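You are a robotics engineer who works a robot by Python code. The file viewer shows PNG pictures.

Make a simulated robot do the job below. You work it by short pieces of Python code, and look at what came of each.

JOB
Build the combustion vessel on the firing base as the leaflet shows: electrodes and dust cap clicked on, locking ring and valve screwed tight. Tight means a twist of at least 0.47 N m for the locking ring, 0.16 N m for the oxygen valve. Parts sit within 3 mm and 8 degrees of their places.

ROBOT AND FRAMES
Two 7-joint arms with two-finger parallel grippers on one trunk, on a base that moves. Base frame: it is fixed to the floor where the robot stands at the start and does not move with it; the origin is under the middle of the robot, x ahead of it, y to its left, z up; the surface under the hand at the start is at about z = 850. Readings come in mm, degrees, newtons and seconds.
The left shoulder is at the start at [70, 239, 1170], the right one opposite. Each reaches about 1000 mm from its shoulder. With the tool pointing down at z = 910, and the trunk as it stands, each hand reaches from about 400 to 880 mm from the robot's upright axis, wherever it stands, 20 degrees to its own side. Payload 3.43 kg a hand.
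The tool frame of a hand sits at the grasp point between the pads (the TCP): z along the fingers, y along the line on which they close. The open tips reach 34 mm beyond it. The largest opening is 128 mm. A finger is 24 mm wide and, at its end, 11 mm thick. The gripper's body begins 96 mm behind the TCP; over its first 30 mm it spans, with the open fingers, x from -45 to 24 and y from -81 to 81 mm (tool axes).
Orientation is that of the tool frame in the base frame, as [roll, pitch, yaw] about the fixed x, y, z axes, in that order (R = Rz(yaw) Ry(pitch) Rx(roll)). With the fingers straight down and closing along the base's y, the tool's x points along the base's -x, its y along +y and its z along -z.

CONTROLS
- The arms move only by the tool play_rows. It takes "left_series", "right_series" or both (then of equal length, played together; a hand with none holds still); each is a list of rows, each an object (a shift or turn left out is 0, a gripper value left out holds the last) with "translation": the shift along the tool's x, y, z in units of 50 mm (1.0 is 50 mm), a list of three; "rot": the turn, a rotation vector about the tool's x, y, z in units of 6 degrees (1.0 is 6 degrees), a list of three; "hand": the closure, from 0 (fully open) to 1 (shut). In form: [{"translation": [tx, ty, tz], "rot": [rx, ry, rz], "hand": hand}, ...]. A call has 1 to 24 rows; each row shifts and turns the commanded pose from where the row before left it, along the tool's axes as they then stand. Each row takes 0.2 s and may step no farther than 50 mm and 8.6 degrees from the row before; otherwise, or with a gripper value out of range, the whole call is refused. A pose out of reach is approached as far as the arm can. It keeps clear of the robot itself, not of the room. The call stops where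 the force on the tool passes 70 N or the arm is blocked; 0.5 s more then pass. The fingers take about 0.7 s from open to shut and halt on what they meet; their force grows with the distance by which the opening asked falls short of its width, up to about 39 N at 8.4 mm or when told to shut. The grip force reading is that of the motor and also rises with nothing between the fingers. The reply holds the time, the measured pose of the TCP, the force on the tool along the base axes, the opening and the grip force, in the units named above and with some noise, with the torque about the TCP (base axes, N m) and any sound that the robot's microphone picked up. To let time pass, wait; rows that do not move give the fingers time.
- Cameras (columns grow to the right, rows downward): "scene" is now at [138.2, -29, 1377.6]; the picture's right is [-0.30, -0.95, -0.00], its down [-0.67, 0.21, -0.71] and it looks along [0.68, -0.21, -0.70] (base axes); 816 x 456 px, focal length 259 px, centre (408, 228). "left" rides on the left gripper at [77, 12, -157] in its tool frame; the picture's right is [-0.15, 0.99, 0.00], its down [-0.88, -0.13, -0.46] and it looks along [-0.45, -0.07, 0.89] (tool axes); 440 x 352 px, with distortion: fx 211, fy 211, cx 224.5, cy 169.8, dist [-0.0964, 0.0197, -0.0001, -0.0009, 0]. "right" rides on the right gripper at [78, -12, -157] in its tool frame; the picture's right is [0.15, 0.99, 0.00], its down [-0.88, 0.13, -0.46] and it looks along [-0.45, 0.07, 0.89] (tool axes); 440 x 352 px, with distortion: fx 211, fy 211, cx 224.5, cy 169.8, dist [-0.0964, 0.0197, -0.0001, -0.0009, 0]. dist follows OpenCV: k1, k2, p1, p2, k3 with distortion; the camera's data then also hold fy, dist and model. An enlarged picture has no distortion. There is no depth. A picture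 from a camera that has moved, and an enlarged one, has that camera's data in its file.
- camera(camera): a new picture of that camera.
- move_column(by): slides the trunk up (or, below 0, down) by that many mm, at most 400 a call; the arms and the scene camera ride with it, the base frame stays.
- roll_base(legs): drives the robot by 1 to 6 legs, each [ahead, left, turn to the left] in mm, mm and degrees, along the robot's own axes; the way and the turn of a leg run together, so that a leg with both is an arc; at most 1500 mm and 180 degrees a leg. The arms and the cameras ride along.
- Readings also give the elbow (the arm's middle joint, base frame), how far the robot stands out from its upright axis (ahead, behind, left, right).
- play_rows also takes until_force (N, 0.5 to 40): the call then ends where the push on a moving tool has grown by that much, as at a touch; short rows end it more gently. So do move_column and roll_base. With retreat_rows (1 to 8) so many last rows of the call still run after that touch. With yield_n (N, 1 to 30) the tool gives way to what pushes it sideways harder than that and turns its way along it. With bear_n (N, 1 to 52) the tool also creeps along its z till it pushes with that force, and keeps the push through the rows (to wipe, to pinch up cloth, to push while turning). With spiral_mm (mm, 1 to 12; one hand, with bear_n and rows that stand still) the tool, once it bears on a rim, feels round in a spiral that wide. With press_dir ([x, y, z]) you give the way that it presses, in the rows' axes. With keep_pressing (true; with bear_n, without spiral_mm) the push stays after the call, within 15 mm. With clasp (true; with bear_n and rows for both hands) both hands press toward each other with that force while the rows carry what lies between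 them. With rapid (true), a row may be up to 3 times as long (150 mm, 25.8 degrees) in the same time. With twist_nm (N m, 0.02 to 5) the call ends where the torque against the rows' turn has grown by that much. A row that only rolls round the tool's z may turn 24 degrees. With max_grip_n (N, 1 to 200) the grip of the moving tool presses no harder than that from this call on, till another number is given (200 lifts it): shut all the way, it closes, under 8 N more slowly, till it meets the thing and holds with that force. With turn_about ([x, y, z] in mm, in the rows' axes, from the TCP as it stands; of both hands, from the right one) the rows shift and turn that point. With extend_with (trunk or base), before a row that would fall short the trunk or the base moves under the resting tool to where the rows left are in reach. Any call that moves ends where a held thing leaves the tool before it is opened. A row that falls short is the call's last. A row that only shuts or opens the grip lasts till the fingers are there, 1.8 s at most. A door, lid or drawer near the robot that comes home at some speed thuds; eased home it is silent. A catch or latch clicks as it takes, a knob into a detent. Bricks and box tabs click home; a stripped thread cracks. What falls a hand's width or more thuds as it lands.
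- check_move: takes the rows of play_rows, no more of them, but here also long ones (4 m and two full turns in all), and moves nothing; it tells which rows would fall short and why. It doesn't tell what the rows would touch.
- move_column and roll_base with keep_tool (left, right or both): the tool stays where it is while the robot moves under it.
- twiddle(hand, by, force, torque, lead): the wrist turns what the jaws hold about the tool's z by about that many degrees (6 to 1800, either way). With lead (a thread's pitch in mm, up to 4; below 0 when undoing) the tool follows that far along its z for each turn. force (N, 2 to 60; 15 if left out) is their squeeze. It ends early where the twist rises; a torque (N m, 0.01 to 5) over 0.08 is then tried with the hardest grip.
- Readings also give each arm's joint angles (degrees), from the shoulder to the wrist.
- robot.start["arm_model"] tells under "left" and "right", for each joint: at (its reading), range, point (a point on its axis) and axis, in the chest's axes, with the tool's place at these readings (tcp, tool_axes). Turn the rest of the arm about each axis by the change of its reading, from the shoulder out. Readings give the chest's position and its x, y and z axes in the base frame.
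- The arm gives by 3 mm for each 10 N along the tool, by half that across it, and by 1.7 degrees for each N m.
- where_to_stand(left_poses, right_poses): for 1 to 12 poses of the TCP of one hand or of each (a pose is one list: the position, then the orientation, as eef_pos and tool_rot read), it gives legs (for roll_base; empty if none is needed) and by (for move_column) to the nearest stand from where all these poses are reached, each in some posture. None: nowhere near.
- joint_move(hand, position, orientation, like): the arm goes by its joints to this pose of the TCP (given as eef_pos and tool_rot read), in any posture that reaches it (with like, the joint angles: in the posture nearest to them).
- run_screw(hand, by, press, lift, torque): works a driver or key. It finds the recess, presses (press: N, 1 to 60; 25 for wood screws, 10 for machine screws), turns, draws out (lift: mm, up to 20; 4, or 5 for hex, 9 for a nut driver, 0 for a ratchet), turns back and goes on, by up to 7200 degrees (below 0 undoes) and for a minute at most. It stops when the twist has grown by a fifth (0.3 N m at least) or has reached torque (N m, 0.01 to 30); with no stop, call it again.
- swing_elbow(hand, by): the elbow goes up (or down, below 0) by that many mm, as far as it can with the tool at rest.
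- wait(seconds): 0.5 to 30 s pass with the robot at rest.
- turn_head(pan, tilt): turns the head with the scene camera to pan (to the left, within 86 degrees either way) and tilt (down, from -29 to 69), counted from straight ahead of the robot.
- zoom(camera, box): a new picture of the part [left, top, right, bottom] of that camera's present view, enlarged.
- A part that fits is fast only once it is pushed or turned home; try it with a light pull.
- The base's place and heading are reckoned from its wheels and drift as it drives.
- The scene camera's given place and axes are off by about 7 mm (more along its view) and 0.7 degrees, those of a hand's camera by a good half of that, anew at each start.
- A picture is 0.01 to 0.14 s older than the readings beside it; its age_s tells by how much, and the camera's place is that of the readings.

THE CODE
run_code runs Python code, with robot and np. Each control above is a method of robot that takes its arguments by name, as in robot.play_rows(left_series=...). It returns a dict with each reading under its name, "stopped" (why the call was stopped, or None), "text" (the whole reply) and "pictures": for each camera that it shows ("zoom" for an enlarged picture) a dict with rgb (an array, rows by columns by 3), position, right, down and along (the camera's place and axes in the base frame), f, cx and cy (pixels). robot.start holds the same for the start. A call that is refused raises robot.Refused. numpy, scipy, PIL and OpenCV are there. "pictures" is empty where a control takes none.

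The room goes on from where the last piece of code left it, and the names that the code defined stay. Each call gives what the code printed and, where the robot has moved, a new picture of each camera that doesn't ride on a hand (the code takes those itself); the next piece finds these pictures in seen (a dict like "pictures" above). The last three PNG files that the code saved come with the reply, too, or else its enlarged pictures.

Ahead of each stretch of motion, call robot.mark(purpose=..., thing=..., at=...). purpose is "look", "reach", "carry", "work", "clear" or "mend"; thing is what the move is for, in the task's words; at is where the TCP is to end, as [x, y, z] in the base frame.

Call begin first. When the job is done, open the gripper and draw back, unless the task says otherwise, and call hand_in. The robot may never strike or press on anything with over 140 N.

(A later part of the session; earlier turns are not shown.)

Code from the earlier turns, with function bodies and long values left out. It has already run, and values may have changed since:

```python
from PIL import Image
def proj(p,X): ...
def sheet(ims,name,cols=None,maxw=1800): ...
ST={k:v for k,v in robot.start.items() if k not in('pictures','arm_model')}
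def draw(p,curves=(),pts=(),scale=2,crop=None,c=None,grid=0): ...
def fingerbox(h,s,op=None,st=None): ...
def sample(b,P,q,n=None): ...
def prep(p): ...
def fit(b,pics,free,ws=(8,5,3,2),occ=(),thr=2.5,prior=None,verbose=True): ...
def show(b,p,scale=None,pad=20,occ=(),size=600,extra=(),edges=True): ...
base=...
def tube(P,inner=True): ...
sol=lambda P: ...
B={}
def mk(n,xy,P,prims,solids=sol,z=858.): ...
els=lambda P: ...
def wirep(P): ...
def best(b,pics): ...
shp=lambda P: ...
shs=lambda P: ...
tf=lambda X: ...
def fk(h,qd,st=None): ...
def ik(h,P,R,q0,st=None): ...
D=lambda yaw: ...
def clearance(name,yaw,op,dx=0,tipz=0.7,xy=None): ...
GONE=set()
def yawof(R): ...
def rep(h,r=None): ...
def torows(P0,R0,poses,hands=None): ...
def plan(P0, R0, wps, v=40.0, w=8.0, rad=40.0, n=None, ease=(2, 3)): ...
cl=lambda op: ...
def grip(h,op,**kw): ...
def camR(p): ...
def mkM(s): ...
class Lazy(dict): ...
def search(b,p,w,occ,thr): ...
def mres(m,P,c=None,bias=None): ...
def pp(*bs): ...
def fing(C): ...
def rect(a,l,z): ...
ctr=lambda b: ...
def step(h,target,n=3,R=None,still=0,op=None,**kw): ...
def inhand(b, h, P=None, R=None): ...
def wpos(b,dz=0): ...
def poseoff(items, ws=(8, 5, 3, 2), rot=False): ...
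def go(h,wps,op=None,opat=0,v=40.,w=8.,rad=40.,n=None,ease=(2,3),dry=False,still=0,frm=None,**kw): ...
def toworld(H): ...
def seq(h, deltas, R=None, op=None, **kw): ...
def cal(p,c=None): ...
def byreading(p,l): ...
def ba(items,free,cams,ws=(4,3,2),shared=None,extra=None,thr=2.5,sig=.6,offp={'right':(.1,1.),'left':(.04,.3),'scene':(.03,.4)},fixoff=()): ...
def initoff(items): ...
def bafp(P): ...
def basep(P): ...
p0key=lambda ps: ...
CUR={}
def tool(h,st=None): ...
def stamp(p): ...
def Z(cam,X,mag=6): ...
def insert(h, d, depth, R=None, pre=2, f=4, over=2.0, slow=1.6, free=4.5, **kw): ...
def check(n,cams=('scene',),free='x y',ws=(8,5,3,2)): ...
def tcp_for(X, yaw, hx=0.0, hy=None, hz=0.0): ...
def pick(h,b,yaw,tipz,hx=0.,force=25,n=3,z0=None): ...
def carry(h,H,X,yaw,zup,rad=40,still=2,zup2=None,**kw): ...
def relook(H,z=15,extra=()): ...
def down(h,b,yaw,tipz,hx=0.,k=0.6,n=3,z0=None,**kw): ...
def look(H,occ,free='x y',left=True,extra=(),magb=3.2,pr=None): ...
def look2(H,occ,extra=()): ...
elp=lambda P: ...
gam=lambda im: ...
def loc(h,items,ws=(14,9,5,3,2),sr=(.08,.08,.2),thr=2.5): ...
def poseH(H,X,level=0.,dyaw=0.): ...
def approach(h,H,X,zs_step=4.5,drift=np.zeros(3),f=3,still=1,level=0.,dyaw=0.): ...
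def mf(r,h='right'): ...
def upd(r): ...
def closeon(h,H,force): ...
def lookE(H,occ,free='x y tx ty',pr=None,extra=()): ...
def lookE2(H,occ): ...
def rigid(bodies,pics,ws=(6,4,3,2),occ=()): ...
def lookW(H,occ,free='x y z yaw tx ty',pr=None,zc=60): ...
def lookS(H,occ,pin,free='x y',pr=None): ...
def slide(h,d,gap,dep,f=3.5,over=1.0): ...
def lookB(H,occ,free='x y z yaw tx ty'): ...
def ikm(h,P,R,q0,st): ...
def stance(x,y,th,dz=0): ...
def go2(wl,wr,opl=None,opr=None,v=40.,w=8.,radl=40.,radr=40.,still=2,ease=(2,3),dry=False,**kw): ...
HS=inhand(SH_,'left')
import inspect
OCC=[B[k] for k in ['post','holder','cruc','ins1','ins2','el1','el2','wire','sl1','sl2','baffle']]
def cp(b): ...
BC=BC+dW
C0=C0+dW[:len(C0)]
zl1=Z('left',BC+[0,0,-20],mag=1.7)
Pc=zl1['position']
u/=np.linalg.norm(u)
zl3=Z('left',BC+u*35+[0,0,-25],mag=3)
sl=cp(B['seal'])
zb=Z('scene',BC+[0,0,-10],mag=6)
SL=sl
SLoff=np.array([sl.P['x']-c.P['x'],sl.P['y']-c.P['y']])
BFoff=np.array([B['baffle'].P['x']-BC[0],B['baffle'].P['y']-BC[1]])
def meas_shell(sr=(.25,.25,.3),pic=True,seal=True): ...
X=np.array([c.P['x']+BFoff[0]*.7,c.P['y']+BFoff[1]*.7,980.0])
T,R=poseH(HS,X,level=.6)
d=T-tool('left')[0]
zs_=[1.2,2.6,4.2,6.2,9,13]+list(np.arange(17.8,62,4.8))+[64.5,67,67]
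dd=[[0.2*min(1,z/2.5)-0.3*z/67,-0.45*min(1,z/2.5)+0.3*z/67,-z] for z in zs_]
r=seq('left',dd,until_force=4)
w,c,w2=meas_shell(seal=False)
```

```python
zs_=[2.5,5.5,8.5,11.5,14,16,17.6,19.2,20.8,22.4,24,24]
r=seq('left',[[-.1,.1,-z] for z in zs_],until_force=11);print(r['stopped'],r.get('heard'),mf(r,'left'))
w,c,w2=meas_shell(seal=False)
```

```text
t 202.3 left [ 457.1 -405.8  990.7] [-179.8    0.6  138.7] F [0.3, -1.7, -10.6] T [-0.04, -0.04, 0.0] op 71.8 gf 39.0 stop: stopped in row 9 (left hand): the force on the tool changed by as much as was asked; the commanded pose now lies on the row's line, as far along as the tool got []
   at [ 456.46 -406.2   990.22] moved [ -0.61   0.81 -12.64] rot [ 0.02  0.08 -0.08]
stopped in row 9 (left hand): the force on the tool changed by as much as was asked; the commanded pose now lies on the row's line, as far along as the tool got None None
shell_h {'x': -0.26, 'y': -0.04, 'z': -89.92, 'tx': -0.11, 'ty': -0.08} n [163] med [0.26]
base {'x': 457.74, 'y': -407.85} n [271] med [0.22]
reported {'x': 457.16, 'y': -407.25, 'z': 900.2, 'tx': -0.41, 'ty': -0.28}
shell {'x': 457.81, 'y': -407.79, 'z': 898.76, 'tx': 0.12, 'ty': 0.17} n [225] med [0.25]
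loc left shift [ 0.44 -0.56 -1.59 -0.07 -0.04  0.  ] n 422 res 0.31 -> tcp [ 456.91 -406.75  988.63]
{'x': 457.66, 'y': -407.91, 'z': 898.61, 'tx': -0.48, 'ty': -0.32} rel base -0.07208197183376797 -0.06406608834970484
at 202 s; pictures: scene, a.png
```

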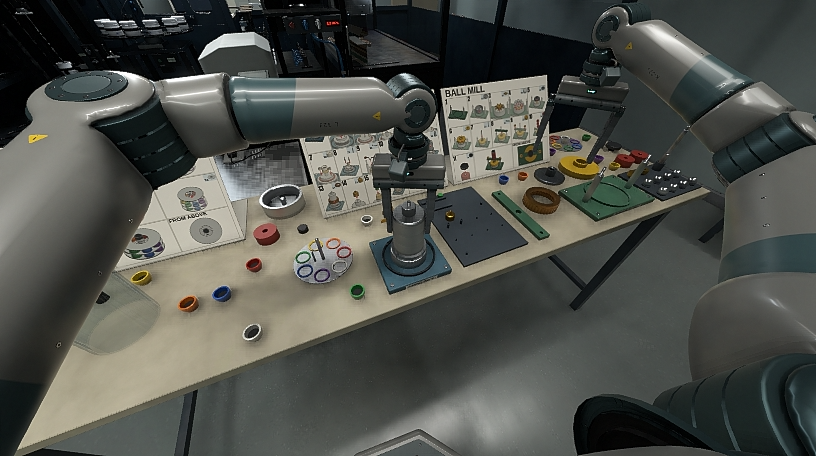

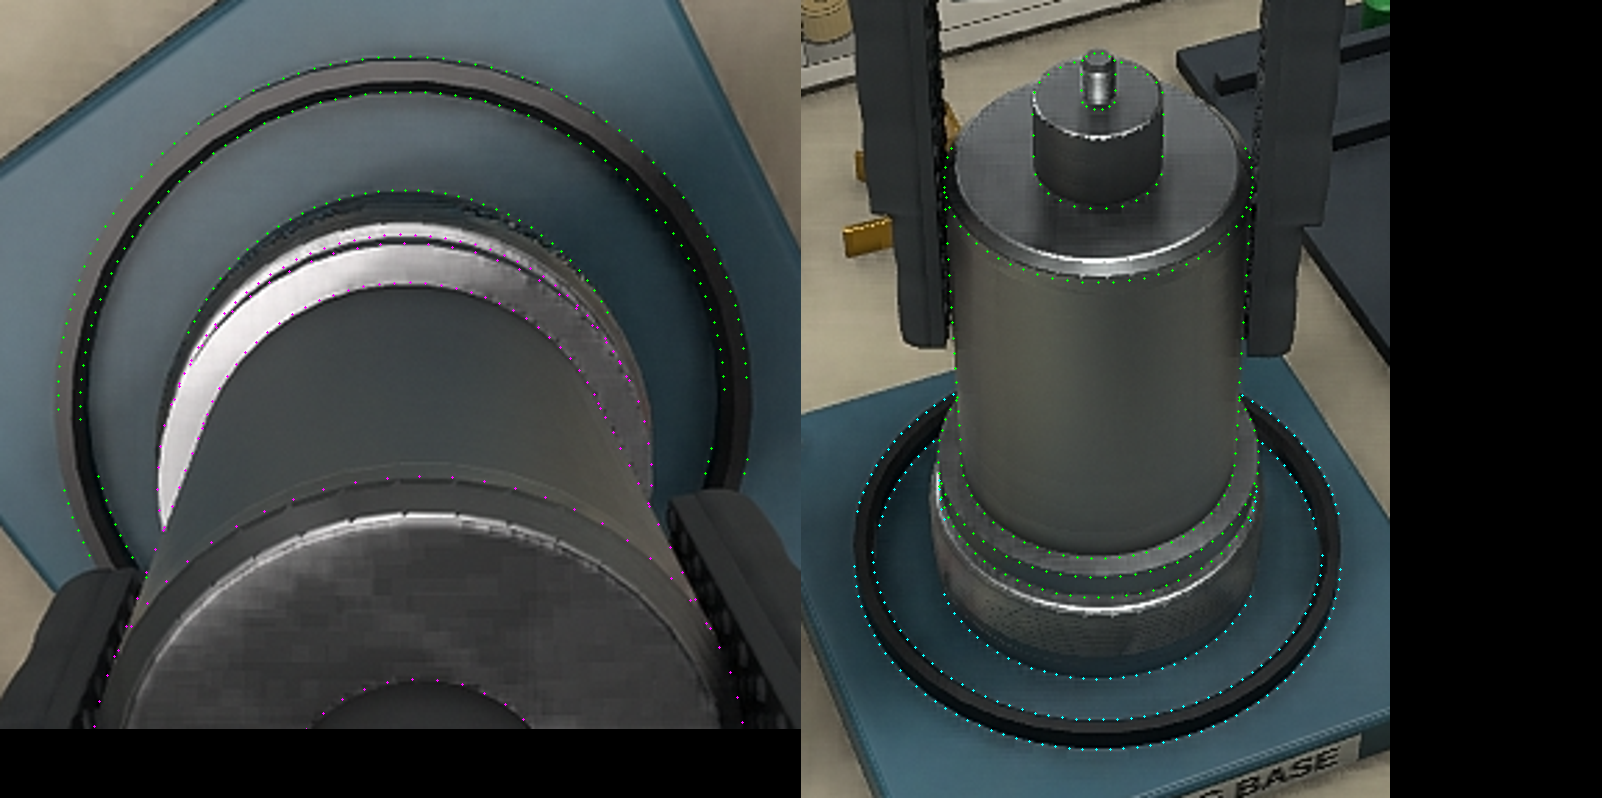

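```python
BC[:2]=[457.74,-407.85];dW2=np.array([457.74-base.P['x'],-407.85-base.P['y']]);base.P.update(x=457.74,y=-407.85)
for k,b in B.items():
    if k!='shell':b.P['x']+=dW2[0];b.P['y']+=dW2[1]
C0[:2]+=dW2
B['shell'].P.update(x=457.75,y=-407.85,z=898.4,tx=0.,ty=0.)
L=B['lock'];zs=Z('scene',ctr(L),mag=6);zr=Z('right',ctr(L),mag=4);P,R=tool('right')
zt=Z('scene',P+R@[0,60,25],mag=6)
def crop(p,X,half,sc):
    uv=proj(cal(p),X);return Image.fromarray(gam(p['rgb']) if False else p['rgb']).crop((int(uv[0]-half),int(uv[1]-half*.75),int(uv[0]+half),int(uv[1]+half*.75))).resize((int(2*half*sc),int(1.5*half*sc)),Image.BICUBIC)
sheet([crop(zs,ctr(L),135,3.2),crop(zr,ctr(L),170,2.55),crop(zt,P+R@[0,60,25],80,5.4),show([L],zs,size=860)],'a.png',cols=2)
```

```text
at 202 s; pictures: a.png
```

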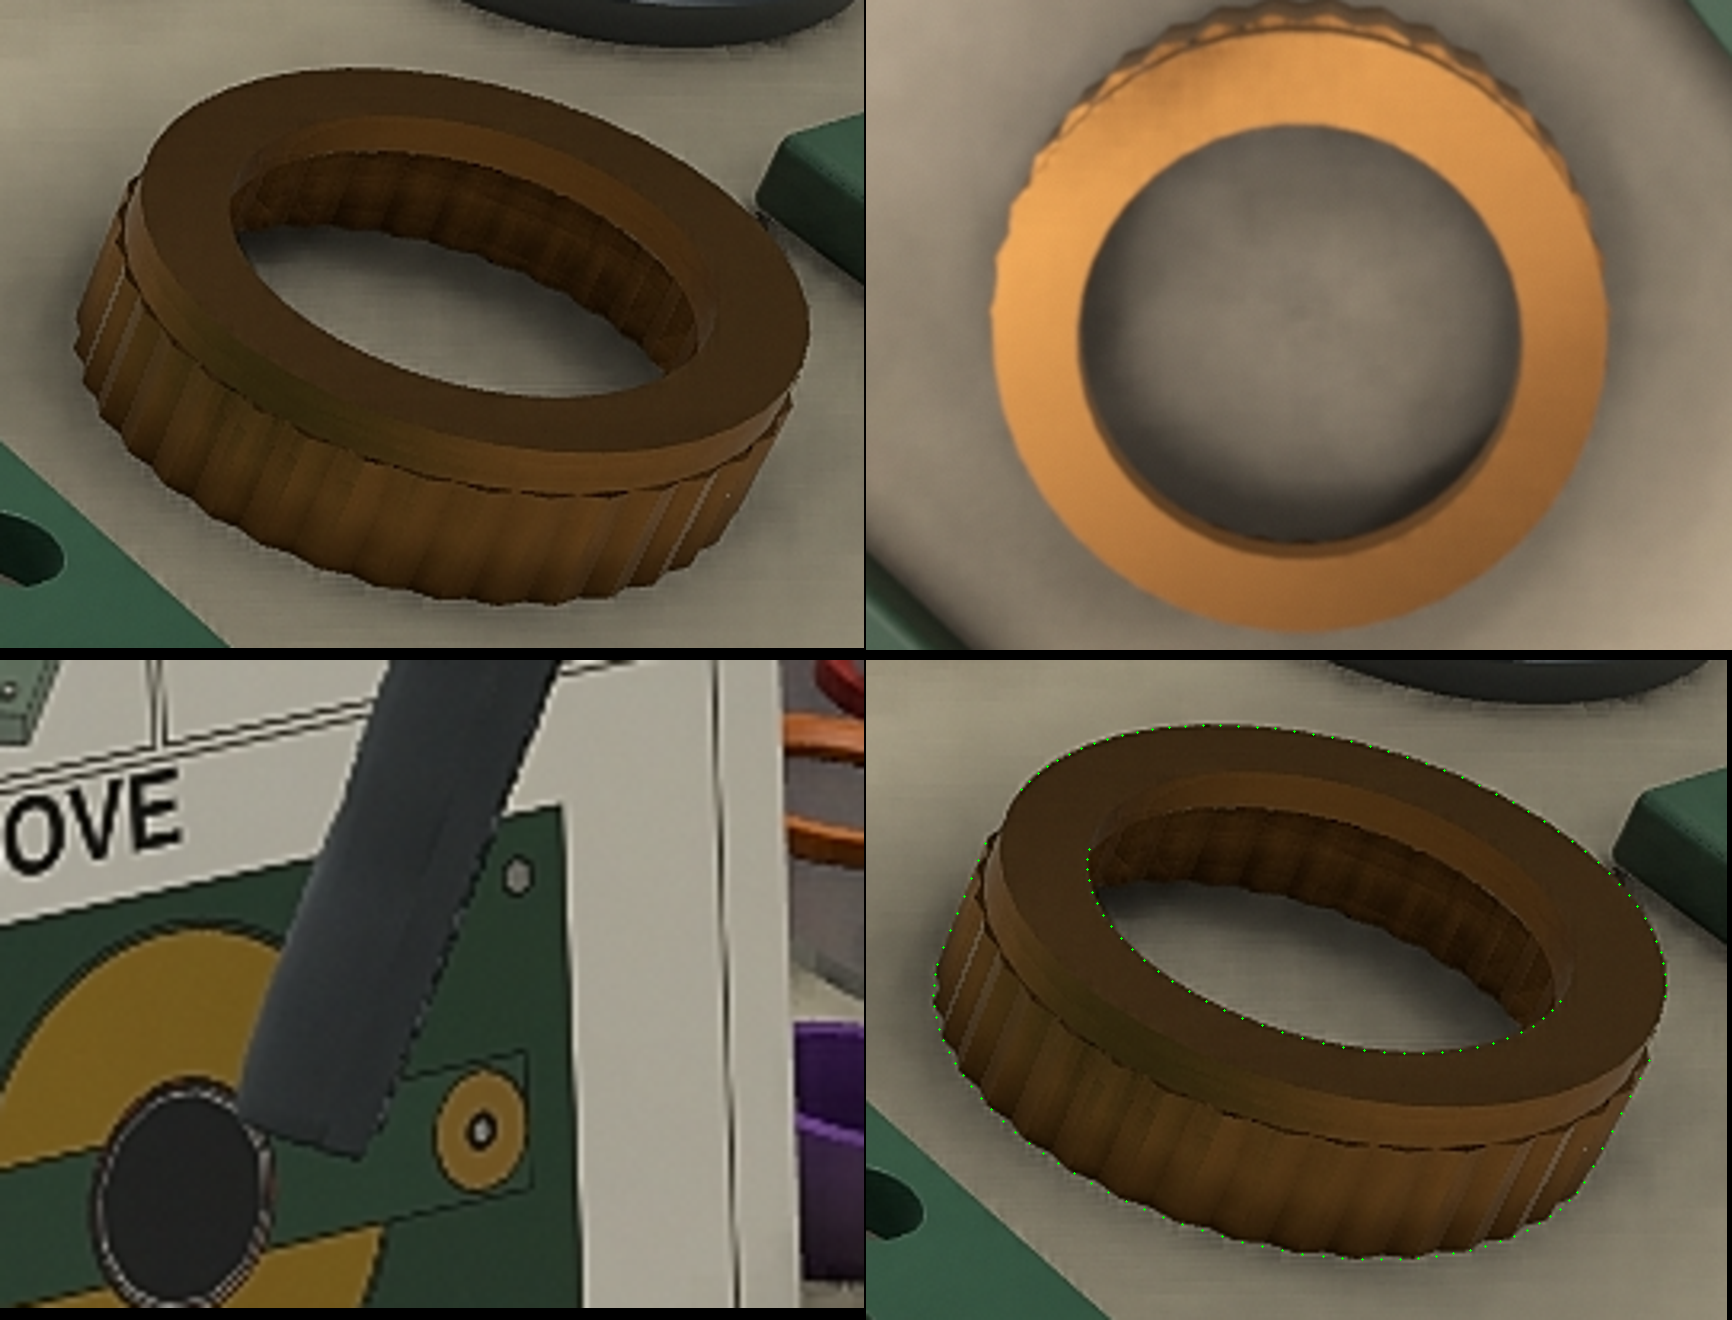

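```python
c=cp(L);fit(c,[zs,zr],'x y z h rt ri r',ws=(6,4,3,2));
def circ(X,r,n=90):
    a=np.linspace(0,2*np.pi,n);return np.c_[X[0]+r*np.cos(a),X[1]+r*np.sin(a),np.full(n,X[2])]
c1=cp(c);fit(c1,[zs],'x y',ws=(4,3,2))
top=c1.P['z']+c1.P['h'];o=[c1.P['x'],c1.P['y']]
uv=proj(cal(zs),ctr(L))
im=draw(zs,[],[(circ(o+[top-8],c1.P['rt']),(0,255,0)),(circ(o+[top-8],c1.P['ri']),(0,255,255)),(circ(o+[top],c1.P['rt']),(255,0,255)),(circ(o+[top],c1.P['ri']),(255,0,255))],scale=6,crop=(uv[0]-125,uv[1]-95,uv[0]+125,uv[1]+95));im.save('a.png')
```

```text
lock {'x': 371.23, 'y': -870.31, 'z': 849.05, 'h': 29.48, 'rt': 50.37, 'ri': 36.61, 'r': 51.69} n [151, 170] med [0.2, 0.18]
lock {'x': 371.31, 'y': -870.29} n [151] med [0.19]
at 202 s; pictures: a.png
```

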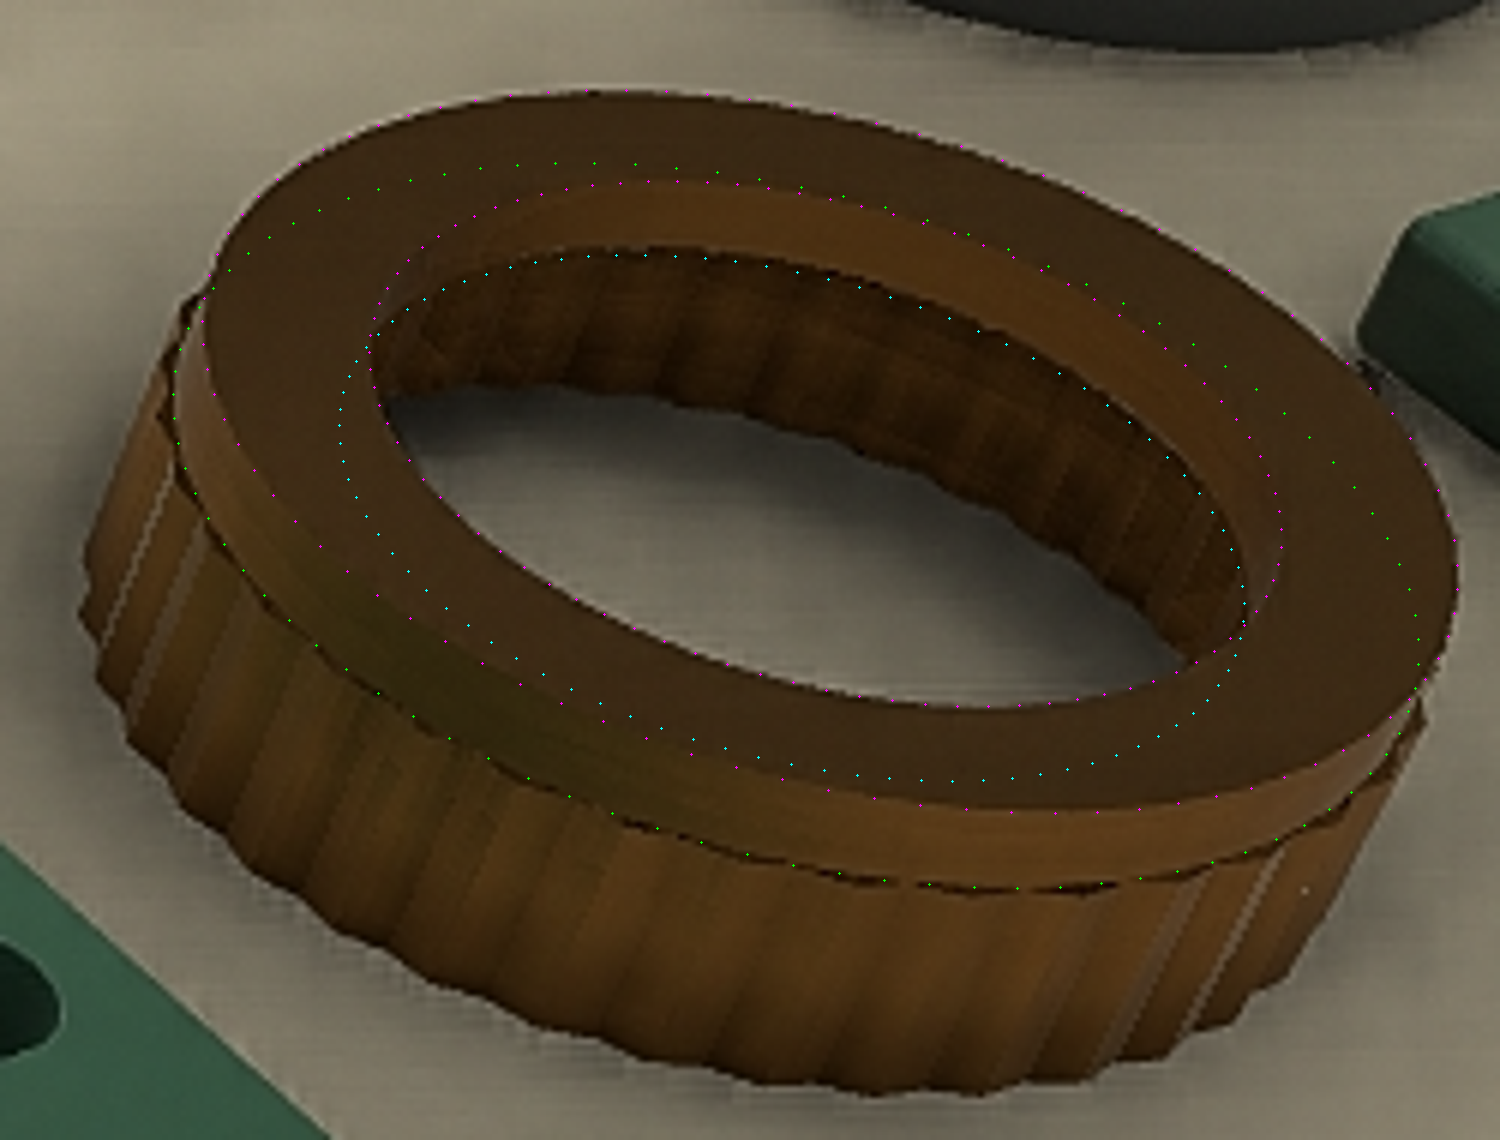

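```python
L.P.update({k:c.P[k] for k in['x','y','z','h','rt','ri','r']})
Pl,Rl=tool('left');Pr,Rr=tool('right');S_=B['shield']
WL=[([Pl[0],Pl[1],1110],139),([S_.P['x'],S_.P['y'],1095],180)]
WR=[(tcp_for([L.P['x'],L.P['y'],L.P['z']+L.P['h']],116,0,None,-(34.3+18)),116)]
print(WL,WR)
go2(WL,WR,opl={0:128},opr={},radl=45,dry=True,v=42,ease=(3,3))
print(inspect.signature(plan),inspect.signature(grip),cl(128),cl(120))
```

```text
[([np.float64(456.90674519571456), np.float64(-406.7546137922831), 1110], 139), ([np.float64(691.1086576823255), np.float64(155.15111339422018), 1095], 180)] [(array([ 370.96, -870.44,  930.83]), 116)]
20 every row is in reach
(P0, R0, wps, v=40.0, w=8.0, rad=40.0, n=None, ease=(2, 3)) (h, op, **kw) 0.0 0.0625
at 202 s; pictures: scene
```

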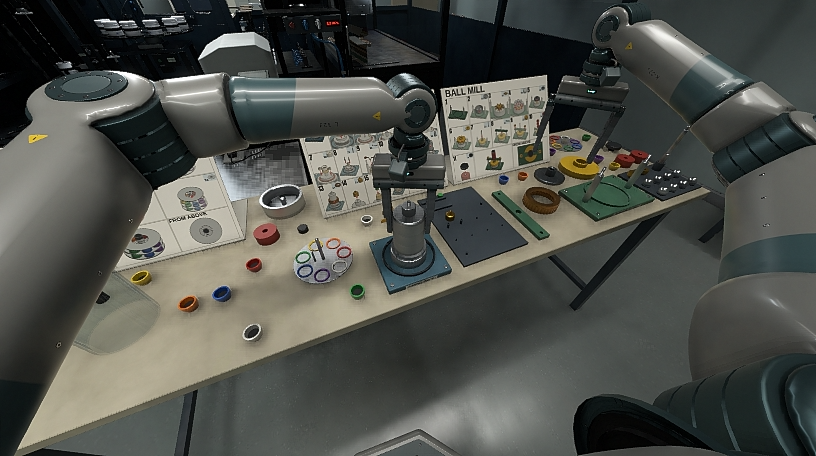

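```python
robot.mark(purpose='clear',thing='vessel shell',at=[691,155,1095])
grip('left',88)
if ST['left_opening']>82:
    robot.mark(purpose='reach',thing='locking ring',at=[371,-870,908])
    r=go2(WL,WR,opl={0:128},opr={},radl=45,v=42,ease=(3,3))
    SH2=B['shell'];zsh=Z('scene',ctr(SH2),mag=4);w2=cp(SH2);fit(w2,[zsh],'x y z',occ=[w2],ws=(5,3,2))
    zb=Z('scene',BC+[0,0,-10],mag=5.5);c=cp(base);fit(c,[zb],'x y',occ=[SH2],ws=(5,3,2))
    zs=Z('scene',ctr(L),mag=6);zr=Z('right',ctr(L),mag=1.6)
    c=cp(L);fit(c,[zs],'x y',ws=(6,4,3,2));c=cp(L);fit(c,[zr],'x y z',ws=(9,6,4,3,2))
    sheet([show([w2,base],zsh,size=700,occ=[w2]),show([c],zr,size=700),draw(zs,[fingerbox('right',1),fingerbox('right',-1)],scale=1)],'a.png',cols=2)
```

```text
t 203.1 left [ 455.5 -407.6  991. ] [-179.8    0.6  138.7] F [-0.4, 0.1, -0.8] T [-0.03, -0.01, 0.02] op 87.9 gf 0.0 stop: None []
t 208.6 left [ 693.   155.7 1094.4] [-180.     0.  -179.9] F [0.4, 0.2, -0.5] T [0.01, -0.03, 0.0] op 127.6 gf 0.0 stop: None []
   err [ 1.6   0.1  -1.02]
t 208.6 right [ 370.1 -870.4  930.9] [-179.9    0.1  115.9] F [0.3, -0.3, -1.3] T [0.0, 0.0, 0.0] op 119.4 gf 0.0 stop: None []
   err [-0.52  0.29  0.25]
shell {'x': 456.84, 'y': -407.24, 'z': 900.23} n [253] med [0.27]
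base {'x': 457.72, 'y': -407.88} n [272] med [0.23]
lock {'x': 371.29, 'y': -870.31} n [151] med [0.17]
lock {'x': 371.43, 'y': -871.47, 'z': 848.56} n [101] med [0.1]
at 209 s; pictures: scene, a.png
```

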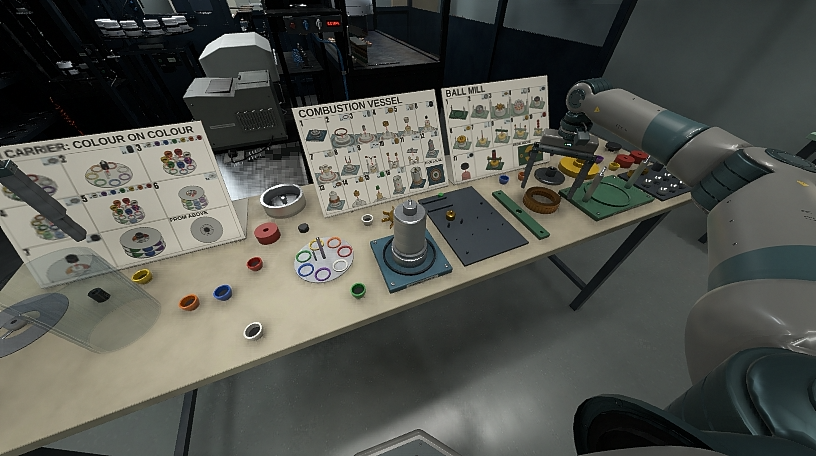

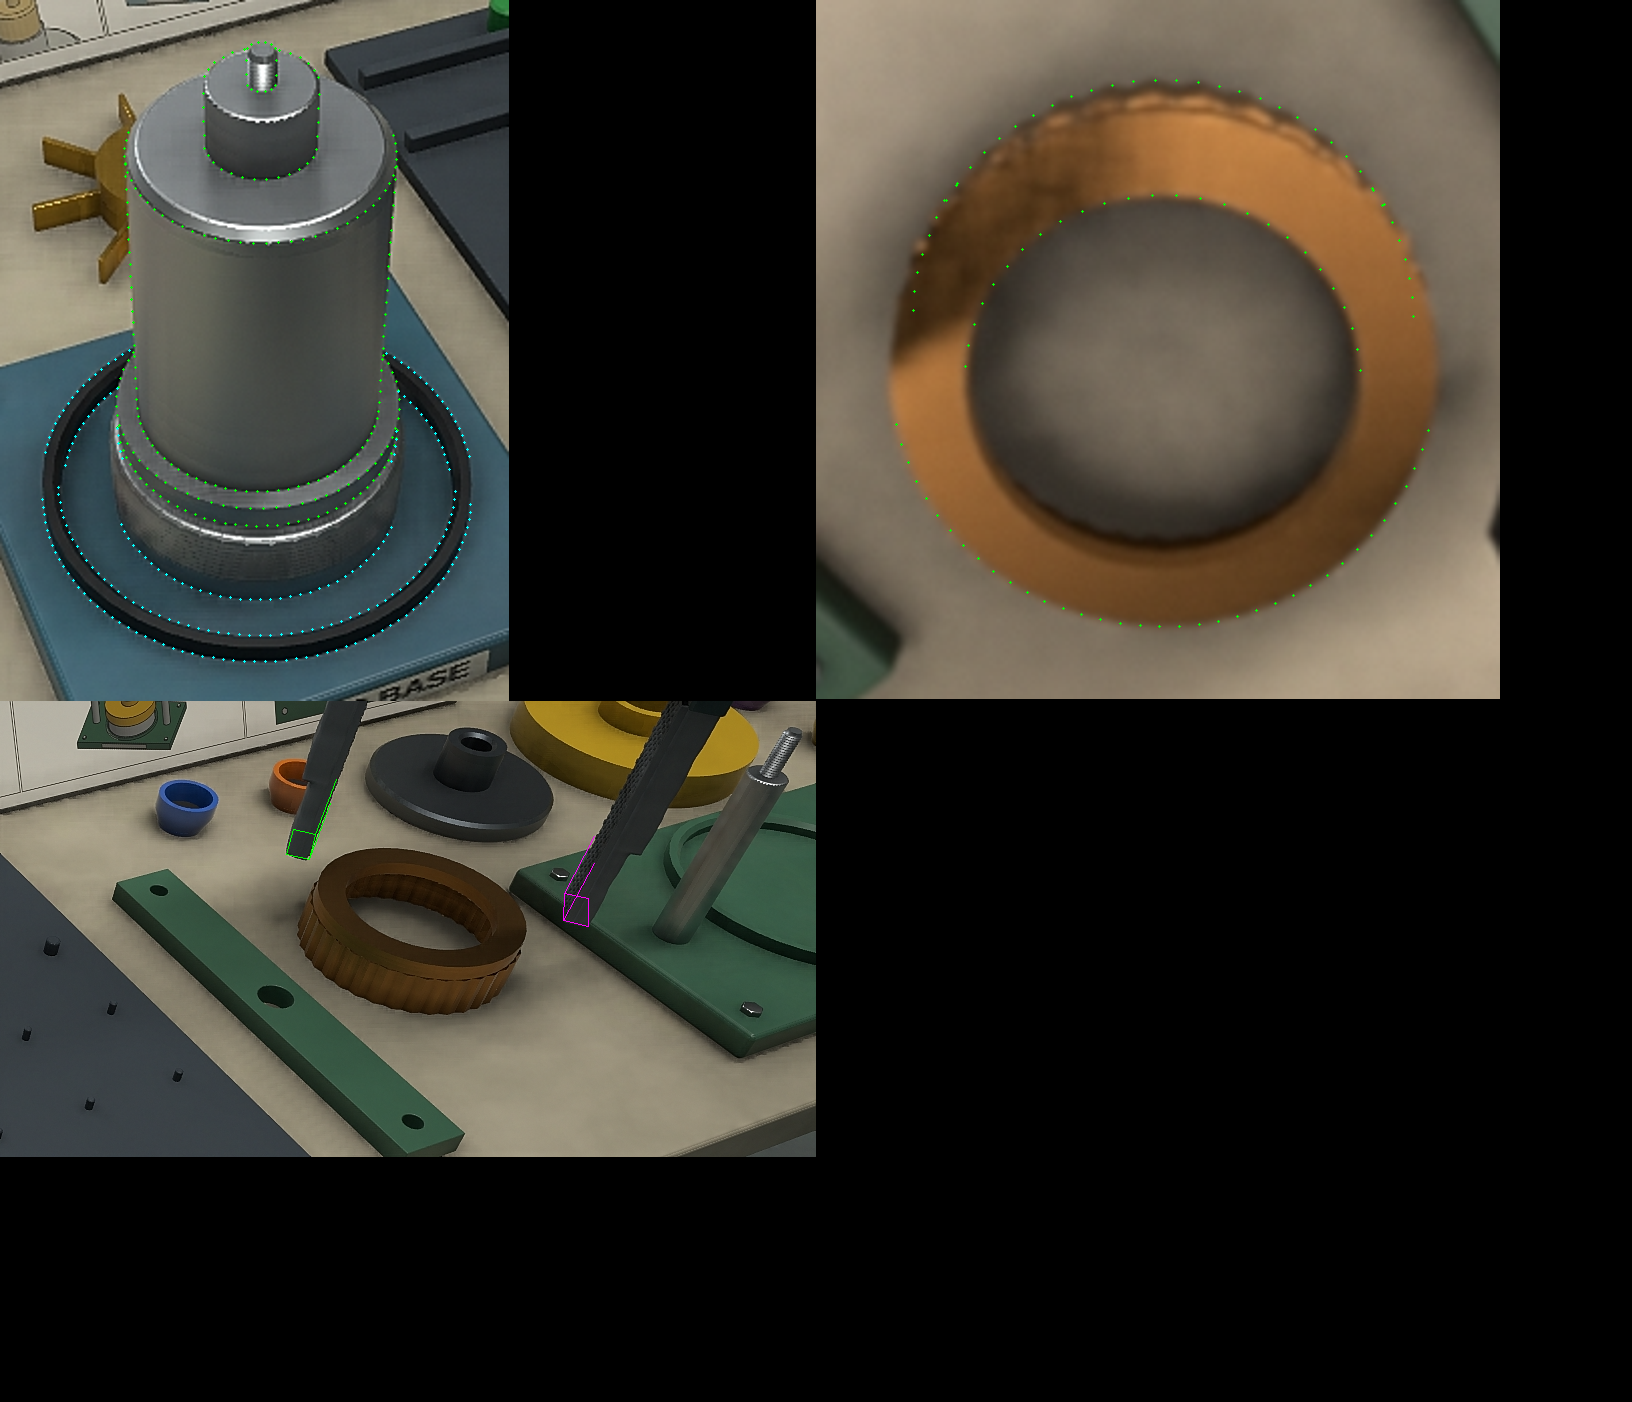

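```python
L2=cp(c);ztop=L2.P['z']+L2.P['h']
T=tcp_for([L2.P['x'],L2.P['y'],ztop],116,0,None,-(34.3-5.5));P,R=tool('right');print(T,T-P)
T2=T.copy();T2[:2]=P[:2]+.8*(T[:2]-P[:2])
r=go('right',[(T2,116)],n=4,ease=(1,2),still=1,op={0:112})
zs=Z('scene',ctr(L),mag=6);zr=Z('right',ctr(L),mag=1.4)
c=cp(L2);fit(c,[zr],'x y z',ws=(6,4,3,2));HL=inhand(c,'right');print(HL.P, 'overlap',34.3+HL.P['z']+HL.P['h'])
uv=proj(cal(zs),ctr(L))
sheet([show([c],zr,size=700),draw(zs,[fingerbox('right',1),fingerbox('right',-1)],scale=2.6,crop=(uv[0]-160,uv[1]-130,uv[0]+180,uv[1]+110))],'a.png',cols=2)
```

```text
[ 371.16 -871.6   906.84] [  0.72  -1.44 -24.24]
t 209.9 right [ 371.5 -871.3  906.9] [-180.    -0.1  116.2] F [0.0, 0.3, 0.3] T [0.0, 0.01, 0.0] op 111.9 gf 0.0 stop: None []
   at [ 371.37 -871.31  906.88] err [ 0.35 -0.    0.04] rot [0.19 0.07 0.13] rows 5
lock {'x': 371.94, 'y': -870.86, 'z': 848.14} n [96] med [0.15]
{'tx': 0.0, 'ty': 0.0, 'yaw': np.float64(-116.12558158405295), 'x': np.float64(-0.05034811110721005), 'y': np.float64(-0.690527786421076), 'z': np.float64(-58.737535008725224), 'r': 51.69491241784496, 'rt': 50.36643248422822, 'ri': 36.60883821214411, 'h': 29.478662705985965} overlap 5.0411276972607375
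at 210 s; pictures: scene, a.png
```

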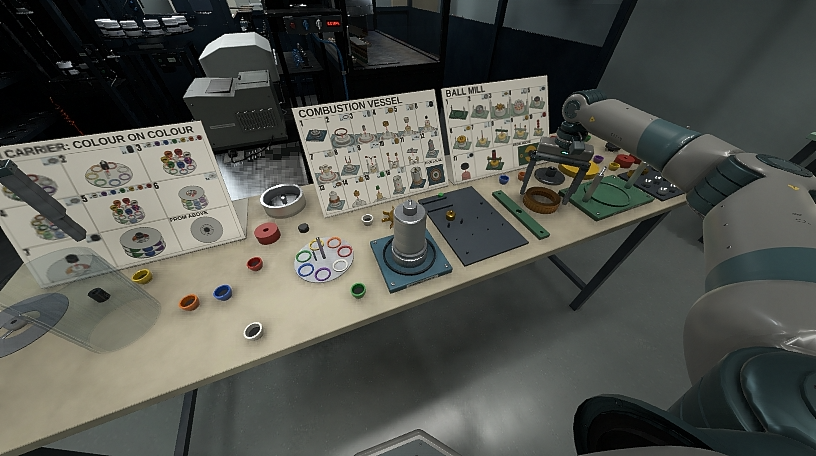

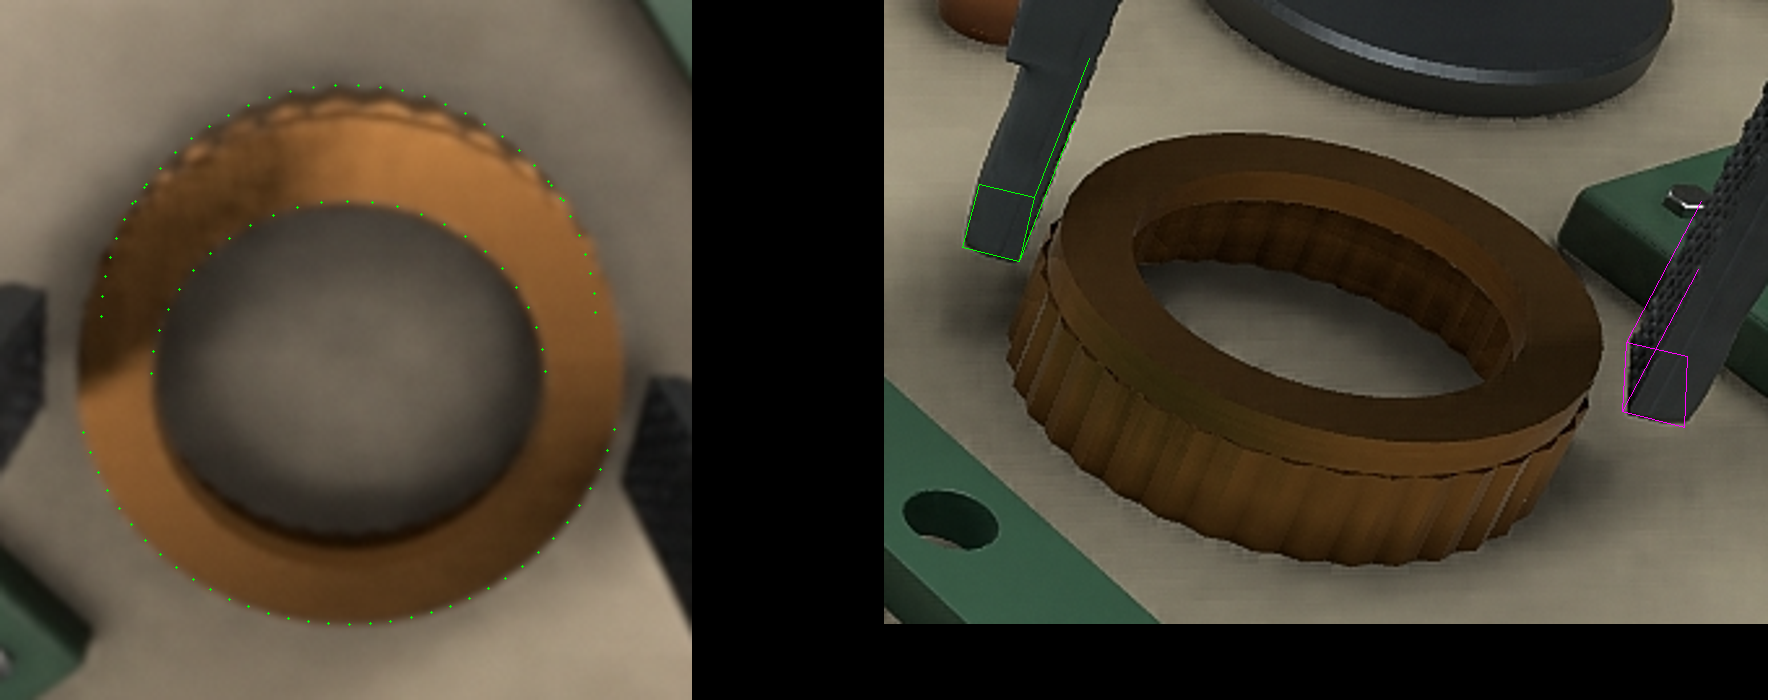

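```python
r=upd(robot.play_rows(right_series=[dict(translation=[0,0,0.3/50]),dict(hand=1.0)],max_grip_n=200));rep('right');GONE.add('lock')
robot.mark(purpose='carry',thing='locking ring',at=[458,-408,944])
if 95<ST['right_opening']<104:
    r=seq('right',[[0,0,2],[0,0,7],[0,0,15],[0,0,22]]);print(r['stopped'])
zr=Z('right',wpos(HL,15),mag=1.4);zs=Z('scene',wpos(HL,15),mag=6)
h2=cp(HL);fit(h2,[zr],'x y z tx ty',ws=(6,4,3,2));h3=cp(HL);fit(h3,[zs],'x y z tx ty',ws=(6,4,3,2))
sheet([show([h2],zr,size=700),show([h3],zs,size=800,pad=40)],'a.png',cols=2)
```

```text
t 211.0 right [ 371.4 -871.4  906.9] [179.9  -0.1 116.1] F [-0.5, 0.7, 0.4] T [-0.08, 0.3, -0.02] op 100.9 gf 38.9 stop: None []
t 212.3 right [ 370.6 -873.   928.7] [179.9  -0.2 116. ] F [-0.2, 0.7, -5.9] T [0.0, -0.01, 0.04] op 100.9 gf 38.5 stop: None []
   at [ 371.02 -872.23  927.86] moved [-0.13 -1.13 20.56] rot [ 0.01  0.07 -0.01]
None
lock_h {'x': -0.09, 'y': -0.05, 'z': -58.45, 'tx': -0.12, 'ty': 0.12} n [94] med [0.11]
lock_h {'x': 0.35, 'y': -0.06, 'z': -58.54, 'tx': 0.07, 'ty': 0.06} n [145] med [0.14]
at 212 s; pictures: scene, a.png
```

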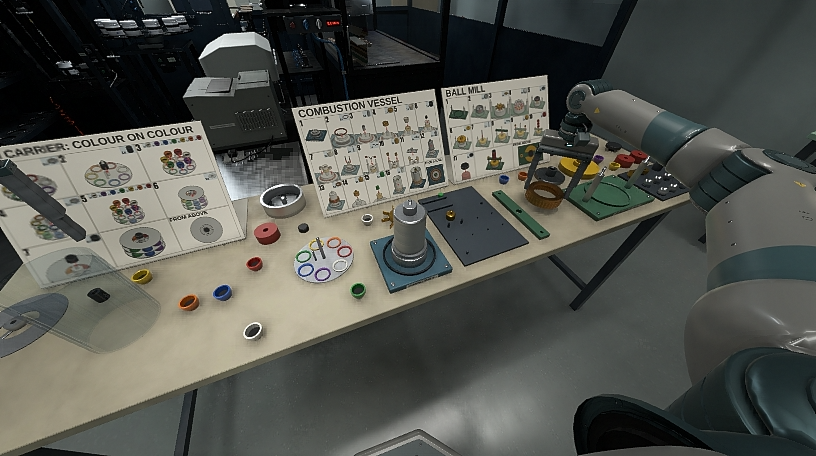

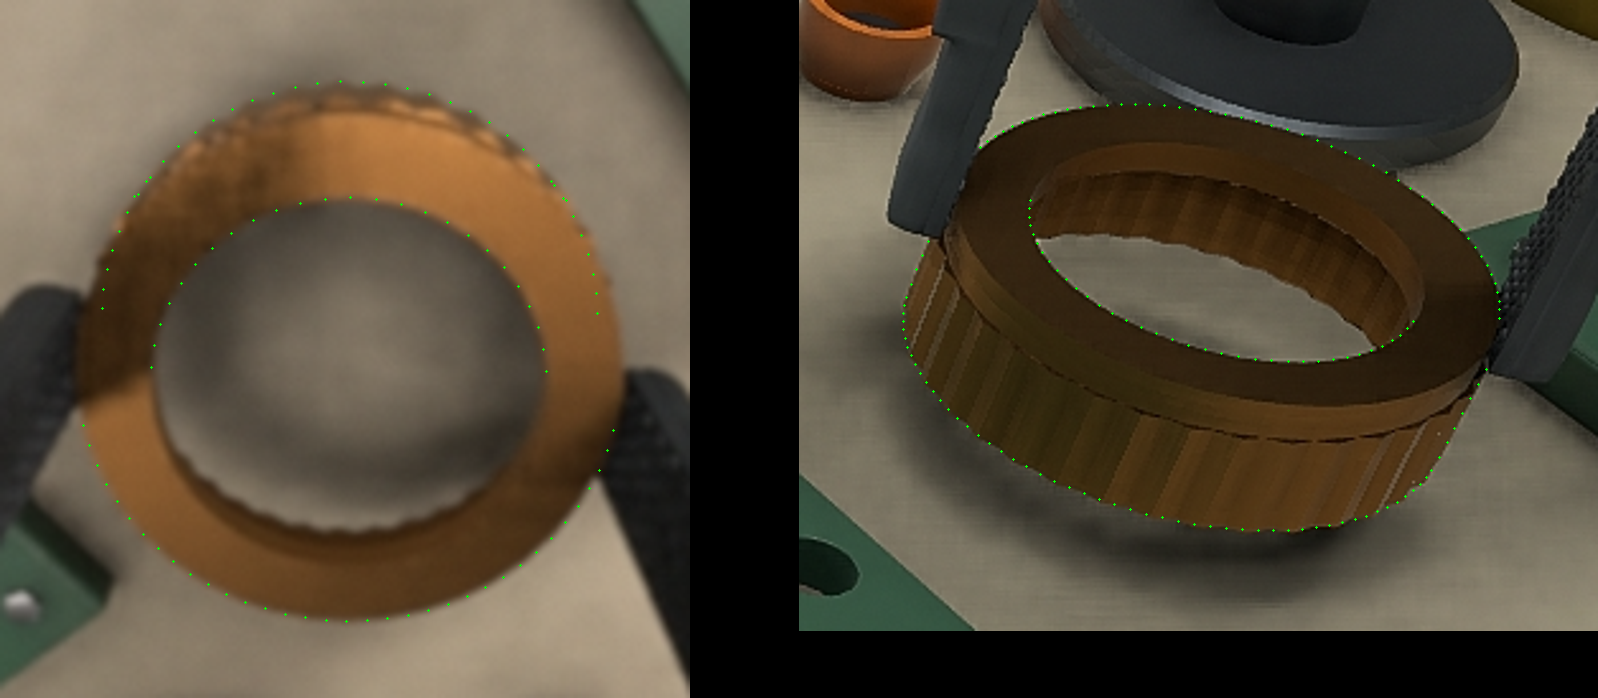

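```python
HL.P.update(x=-0.05,y=-0.05,z=-58.48,tx=0.,ty=0.05)
SH2.P.update(x=457.8,y=-407.9,z=898.6)
P,R=tool('right');T=tcp_for([BC[0],BC[1],996],188,HL.P['x'],HL.P['y'],HL.P['z']);print(T)
W=[([P[0]+8,P[1]+45,1075],128),([T[0]-8,T[1]-90,1125],180),([T[0],T[1],1125],188),(T,188)]
go('right',W,rad=[90,60,35],v=34,ease=(3,4),dry=True)
ps_=plan(P,R,[(np.array(p,float),D(y)) for p,y in W],34,8,[90,60,35],None,(3,4))
for p,_ in ps_:print(np.round(np.linalg.norm(p[:2]-BC[:2])),np.round(p[2]-58.5),end=' | ')
print(robot.start['arm_model']['right'])
```

```text
[ 457.7  -407.91 1054.48]
22 rows every row is in reach
470.0 877.0 | 465.0 894.0 | 457.0 918.0 | 447.0 950.0 | 431.0 980.0 | 407.0 1003.0 | 378.0 1019.0 | 345.0 1028.0 | 312.0 1034.0 | 278.0 1039.0 | 245.0 1043.0 | 212.0 1048.0 | 178.0 1053.0 | 145.0 1058.0 | 112.0 1063.0 | 78.0 1065.0 | 44.0 1066.0 | 12.0 1060.0 | 0.0 1037.0 | 0.0 1016.0 | 0.0 1003.0 | 0.0 996.0 | {'at': [154.45, 76.45, -116.09, 118.04, -58.99, 115.34, -134.73], 'range': [[-66.0, 170.0], [-23.0, 147.0], [-147.0, 147.0], [2.0, 144.0], [-164.0, 164.0], [-115.0, 115.0], [-172.0, 172.0]], 'point': [[66.1, -160.9, 0.9], [66.1, -237.0, 1.1], [79.0, -361.9, 28.5], [134.3, -646.4, 112.2], [217.2, -601.8, 173.9], [362.3, -454.5, 272.1], [362.6, -454.7, 217.1]], 'axis': [[0.0, -1.0, 0.0021], [0.9037, -0.0009, -0.4282], [0.1004, -0.9717, 0.2138], [-0.6286, 0.1046, 0.7707], [0.6336, 0.6436, 0.4294], [-0.7104, 0.7037, -0.0064], [0.0057, -0.0034, -1.0]], 'slides': [False, False, False, False, False, False, False], 'tcp': [363.6, -455.3, 36.1], 'tool_axes': [[-1.0, -0.0001, -0.0057], [0.0, 1.0, -0.0034], [0.0057, -0.0034, -1.0]]}
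at 212 s; pictures: scene
```

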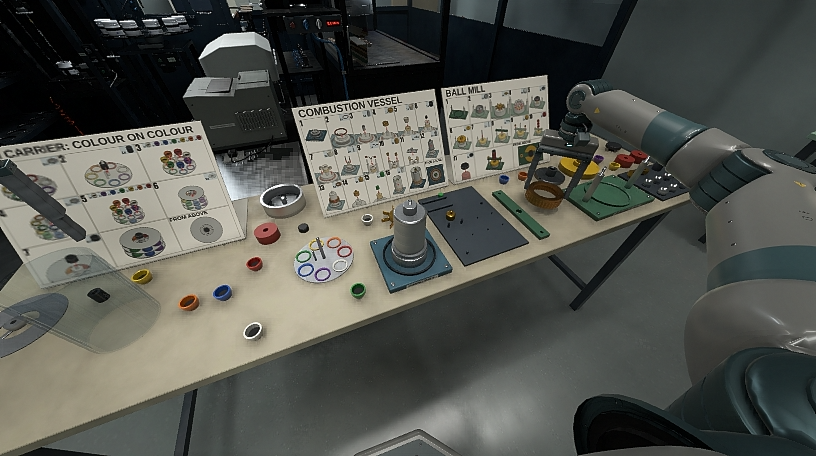

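```python
T=tcp_for([BC[0],BC[1],1003],188,HL.P['x'],HL.P['y'],HL.P['z'])
W=[([P[0]+8,P[1]+45,1075],128),([T[0]-8,T[1]-90,1125],180),([T[0],T[1],1125],188),(T,188)]
r=go('right',W,rad=[90,60,35],v=34,ease=(3,5),still=2);print(r['stopped'])
def meas_ring(pic=True,sr=(.15,.15,.3),magr=1.3):
    CUR.pop('right',None)
    zr=Z('right',wpos(HL,20),mag=magr);zs=Z('scene',wpos(HL,15),mag=4.5);zsh=Z('scene',ctr(SH2),mag=3.6)
    h2=cp(HL);fit(h2,[zr],'x y z tx ty',ws=(5,3,2),occ=[SH2,h2])
    w=toworld(h2);print('reported',{k:round(float(w.P[k]),2) for k in['x','y','z','tx','ty']})
    s2=cp(SH2);fit(s2,[zsh],'x y',ws=(5,3,2),occ=[s2,h2])
    s3=cp(SH2);fit(s3,[zr],'x y',ws=(7,4,3,2),occ=[s3,h2])
    w2=cp(w);fit(w2,[zs],'x y z tx ty',ws=(6,4,3,2),occ=[s2,w2])
    print('rel hand cam',w.P['x']-s3.P['x'],w.P['y']-s3.P['y'],' rel scene',w2.P['x']-s2.P['x'],w2.P['y']-s2.P['y'])
    if pic:sheet([show([h2,s3],zr,size=750,occ=[s3,h2]),show([w2,s2],zsh,size=750,occ=[s2,w2])],'a.png')
    return h2,w,s3,w2,s2
h2,w,s3,w2,s2=meas_ring()
```

```text
t 218.4 right [ 458.7 -408.7 1061.3] [-179.7    0.  -172. ] F [0.5, -0.3, -6.1] T [0.0, -0.01, 0.0] op 100.9 gf 38.9 stop: None []
   at [ 458.16 -407.22 1061.01] err [ 0.47  0.69 -0.47] rot [-0.3  -0.05  0.02] rows 25
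None
lock_h {'x': -0.6, 'y': 0.21, 'z': -59.0, 'tx': 0.37, 'ty': 0.66} n [88] med [0.24]
reported {'x': 458.84, 'y': -407.65, 'z': 1002.01, 'tx': -0.57, 'ty': -0.76}
shell {'x': 457.93, 'y': -407.95} n [187] med [0.27]
shell {'x': 458.58, 'y': -407.48} n [95] med [0.77]
lock {'x': 457.79, 'y': -408.48, 'z': 1003.81, 'tx': -0.29, 'ty': -0.43} n [136] med [0.18]
rel hand cam 0.25866936856584744 -0.16891873542448366  rel scene -0.1361792549337224 -0.5280592523741348
at 218 s; pictures: scene, a.png
```

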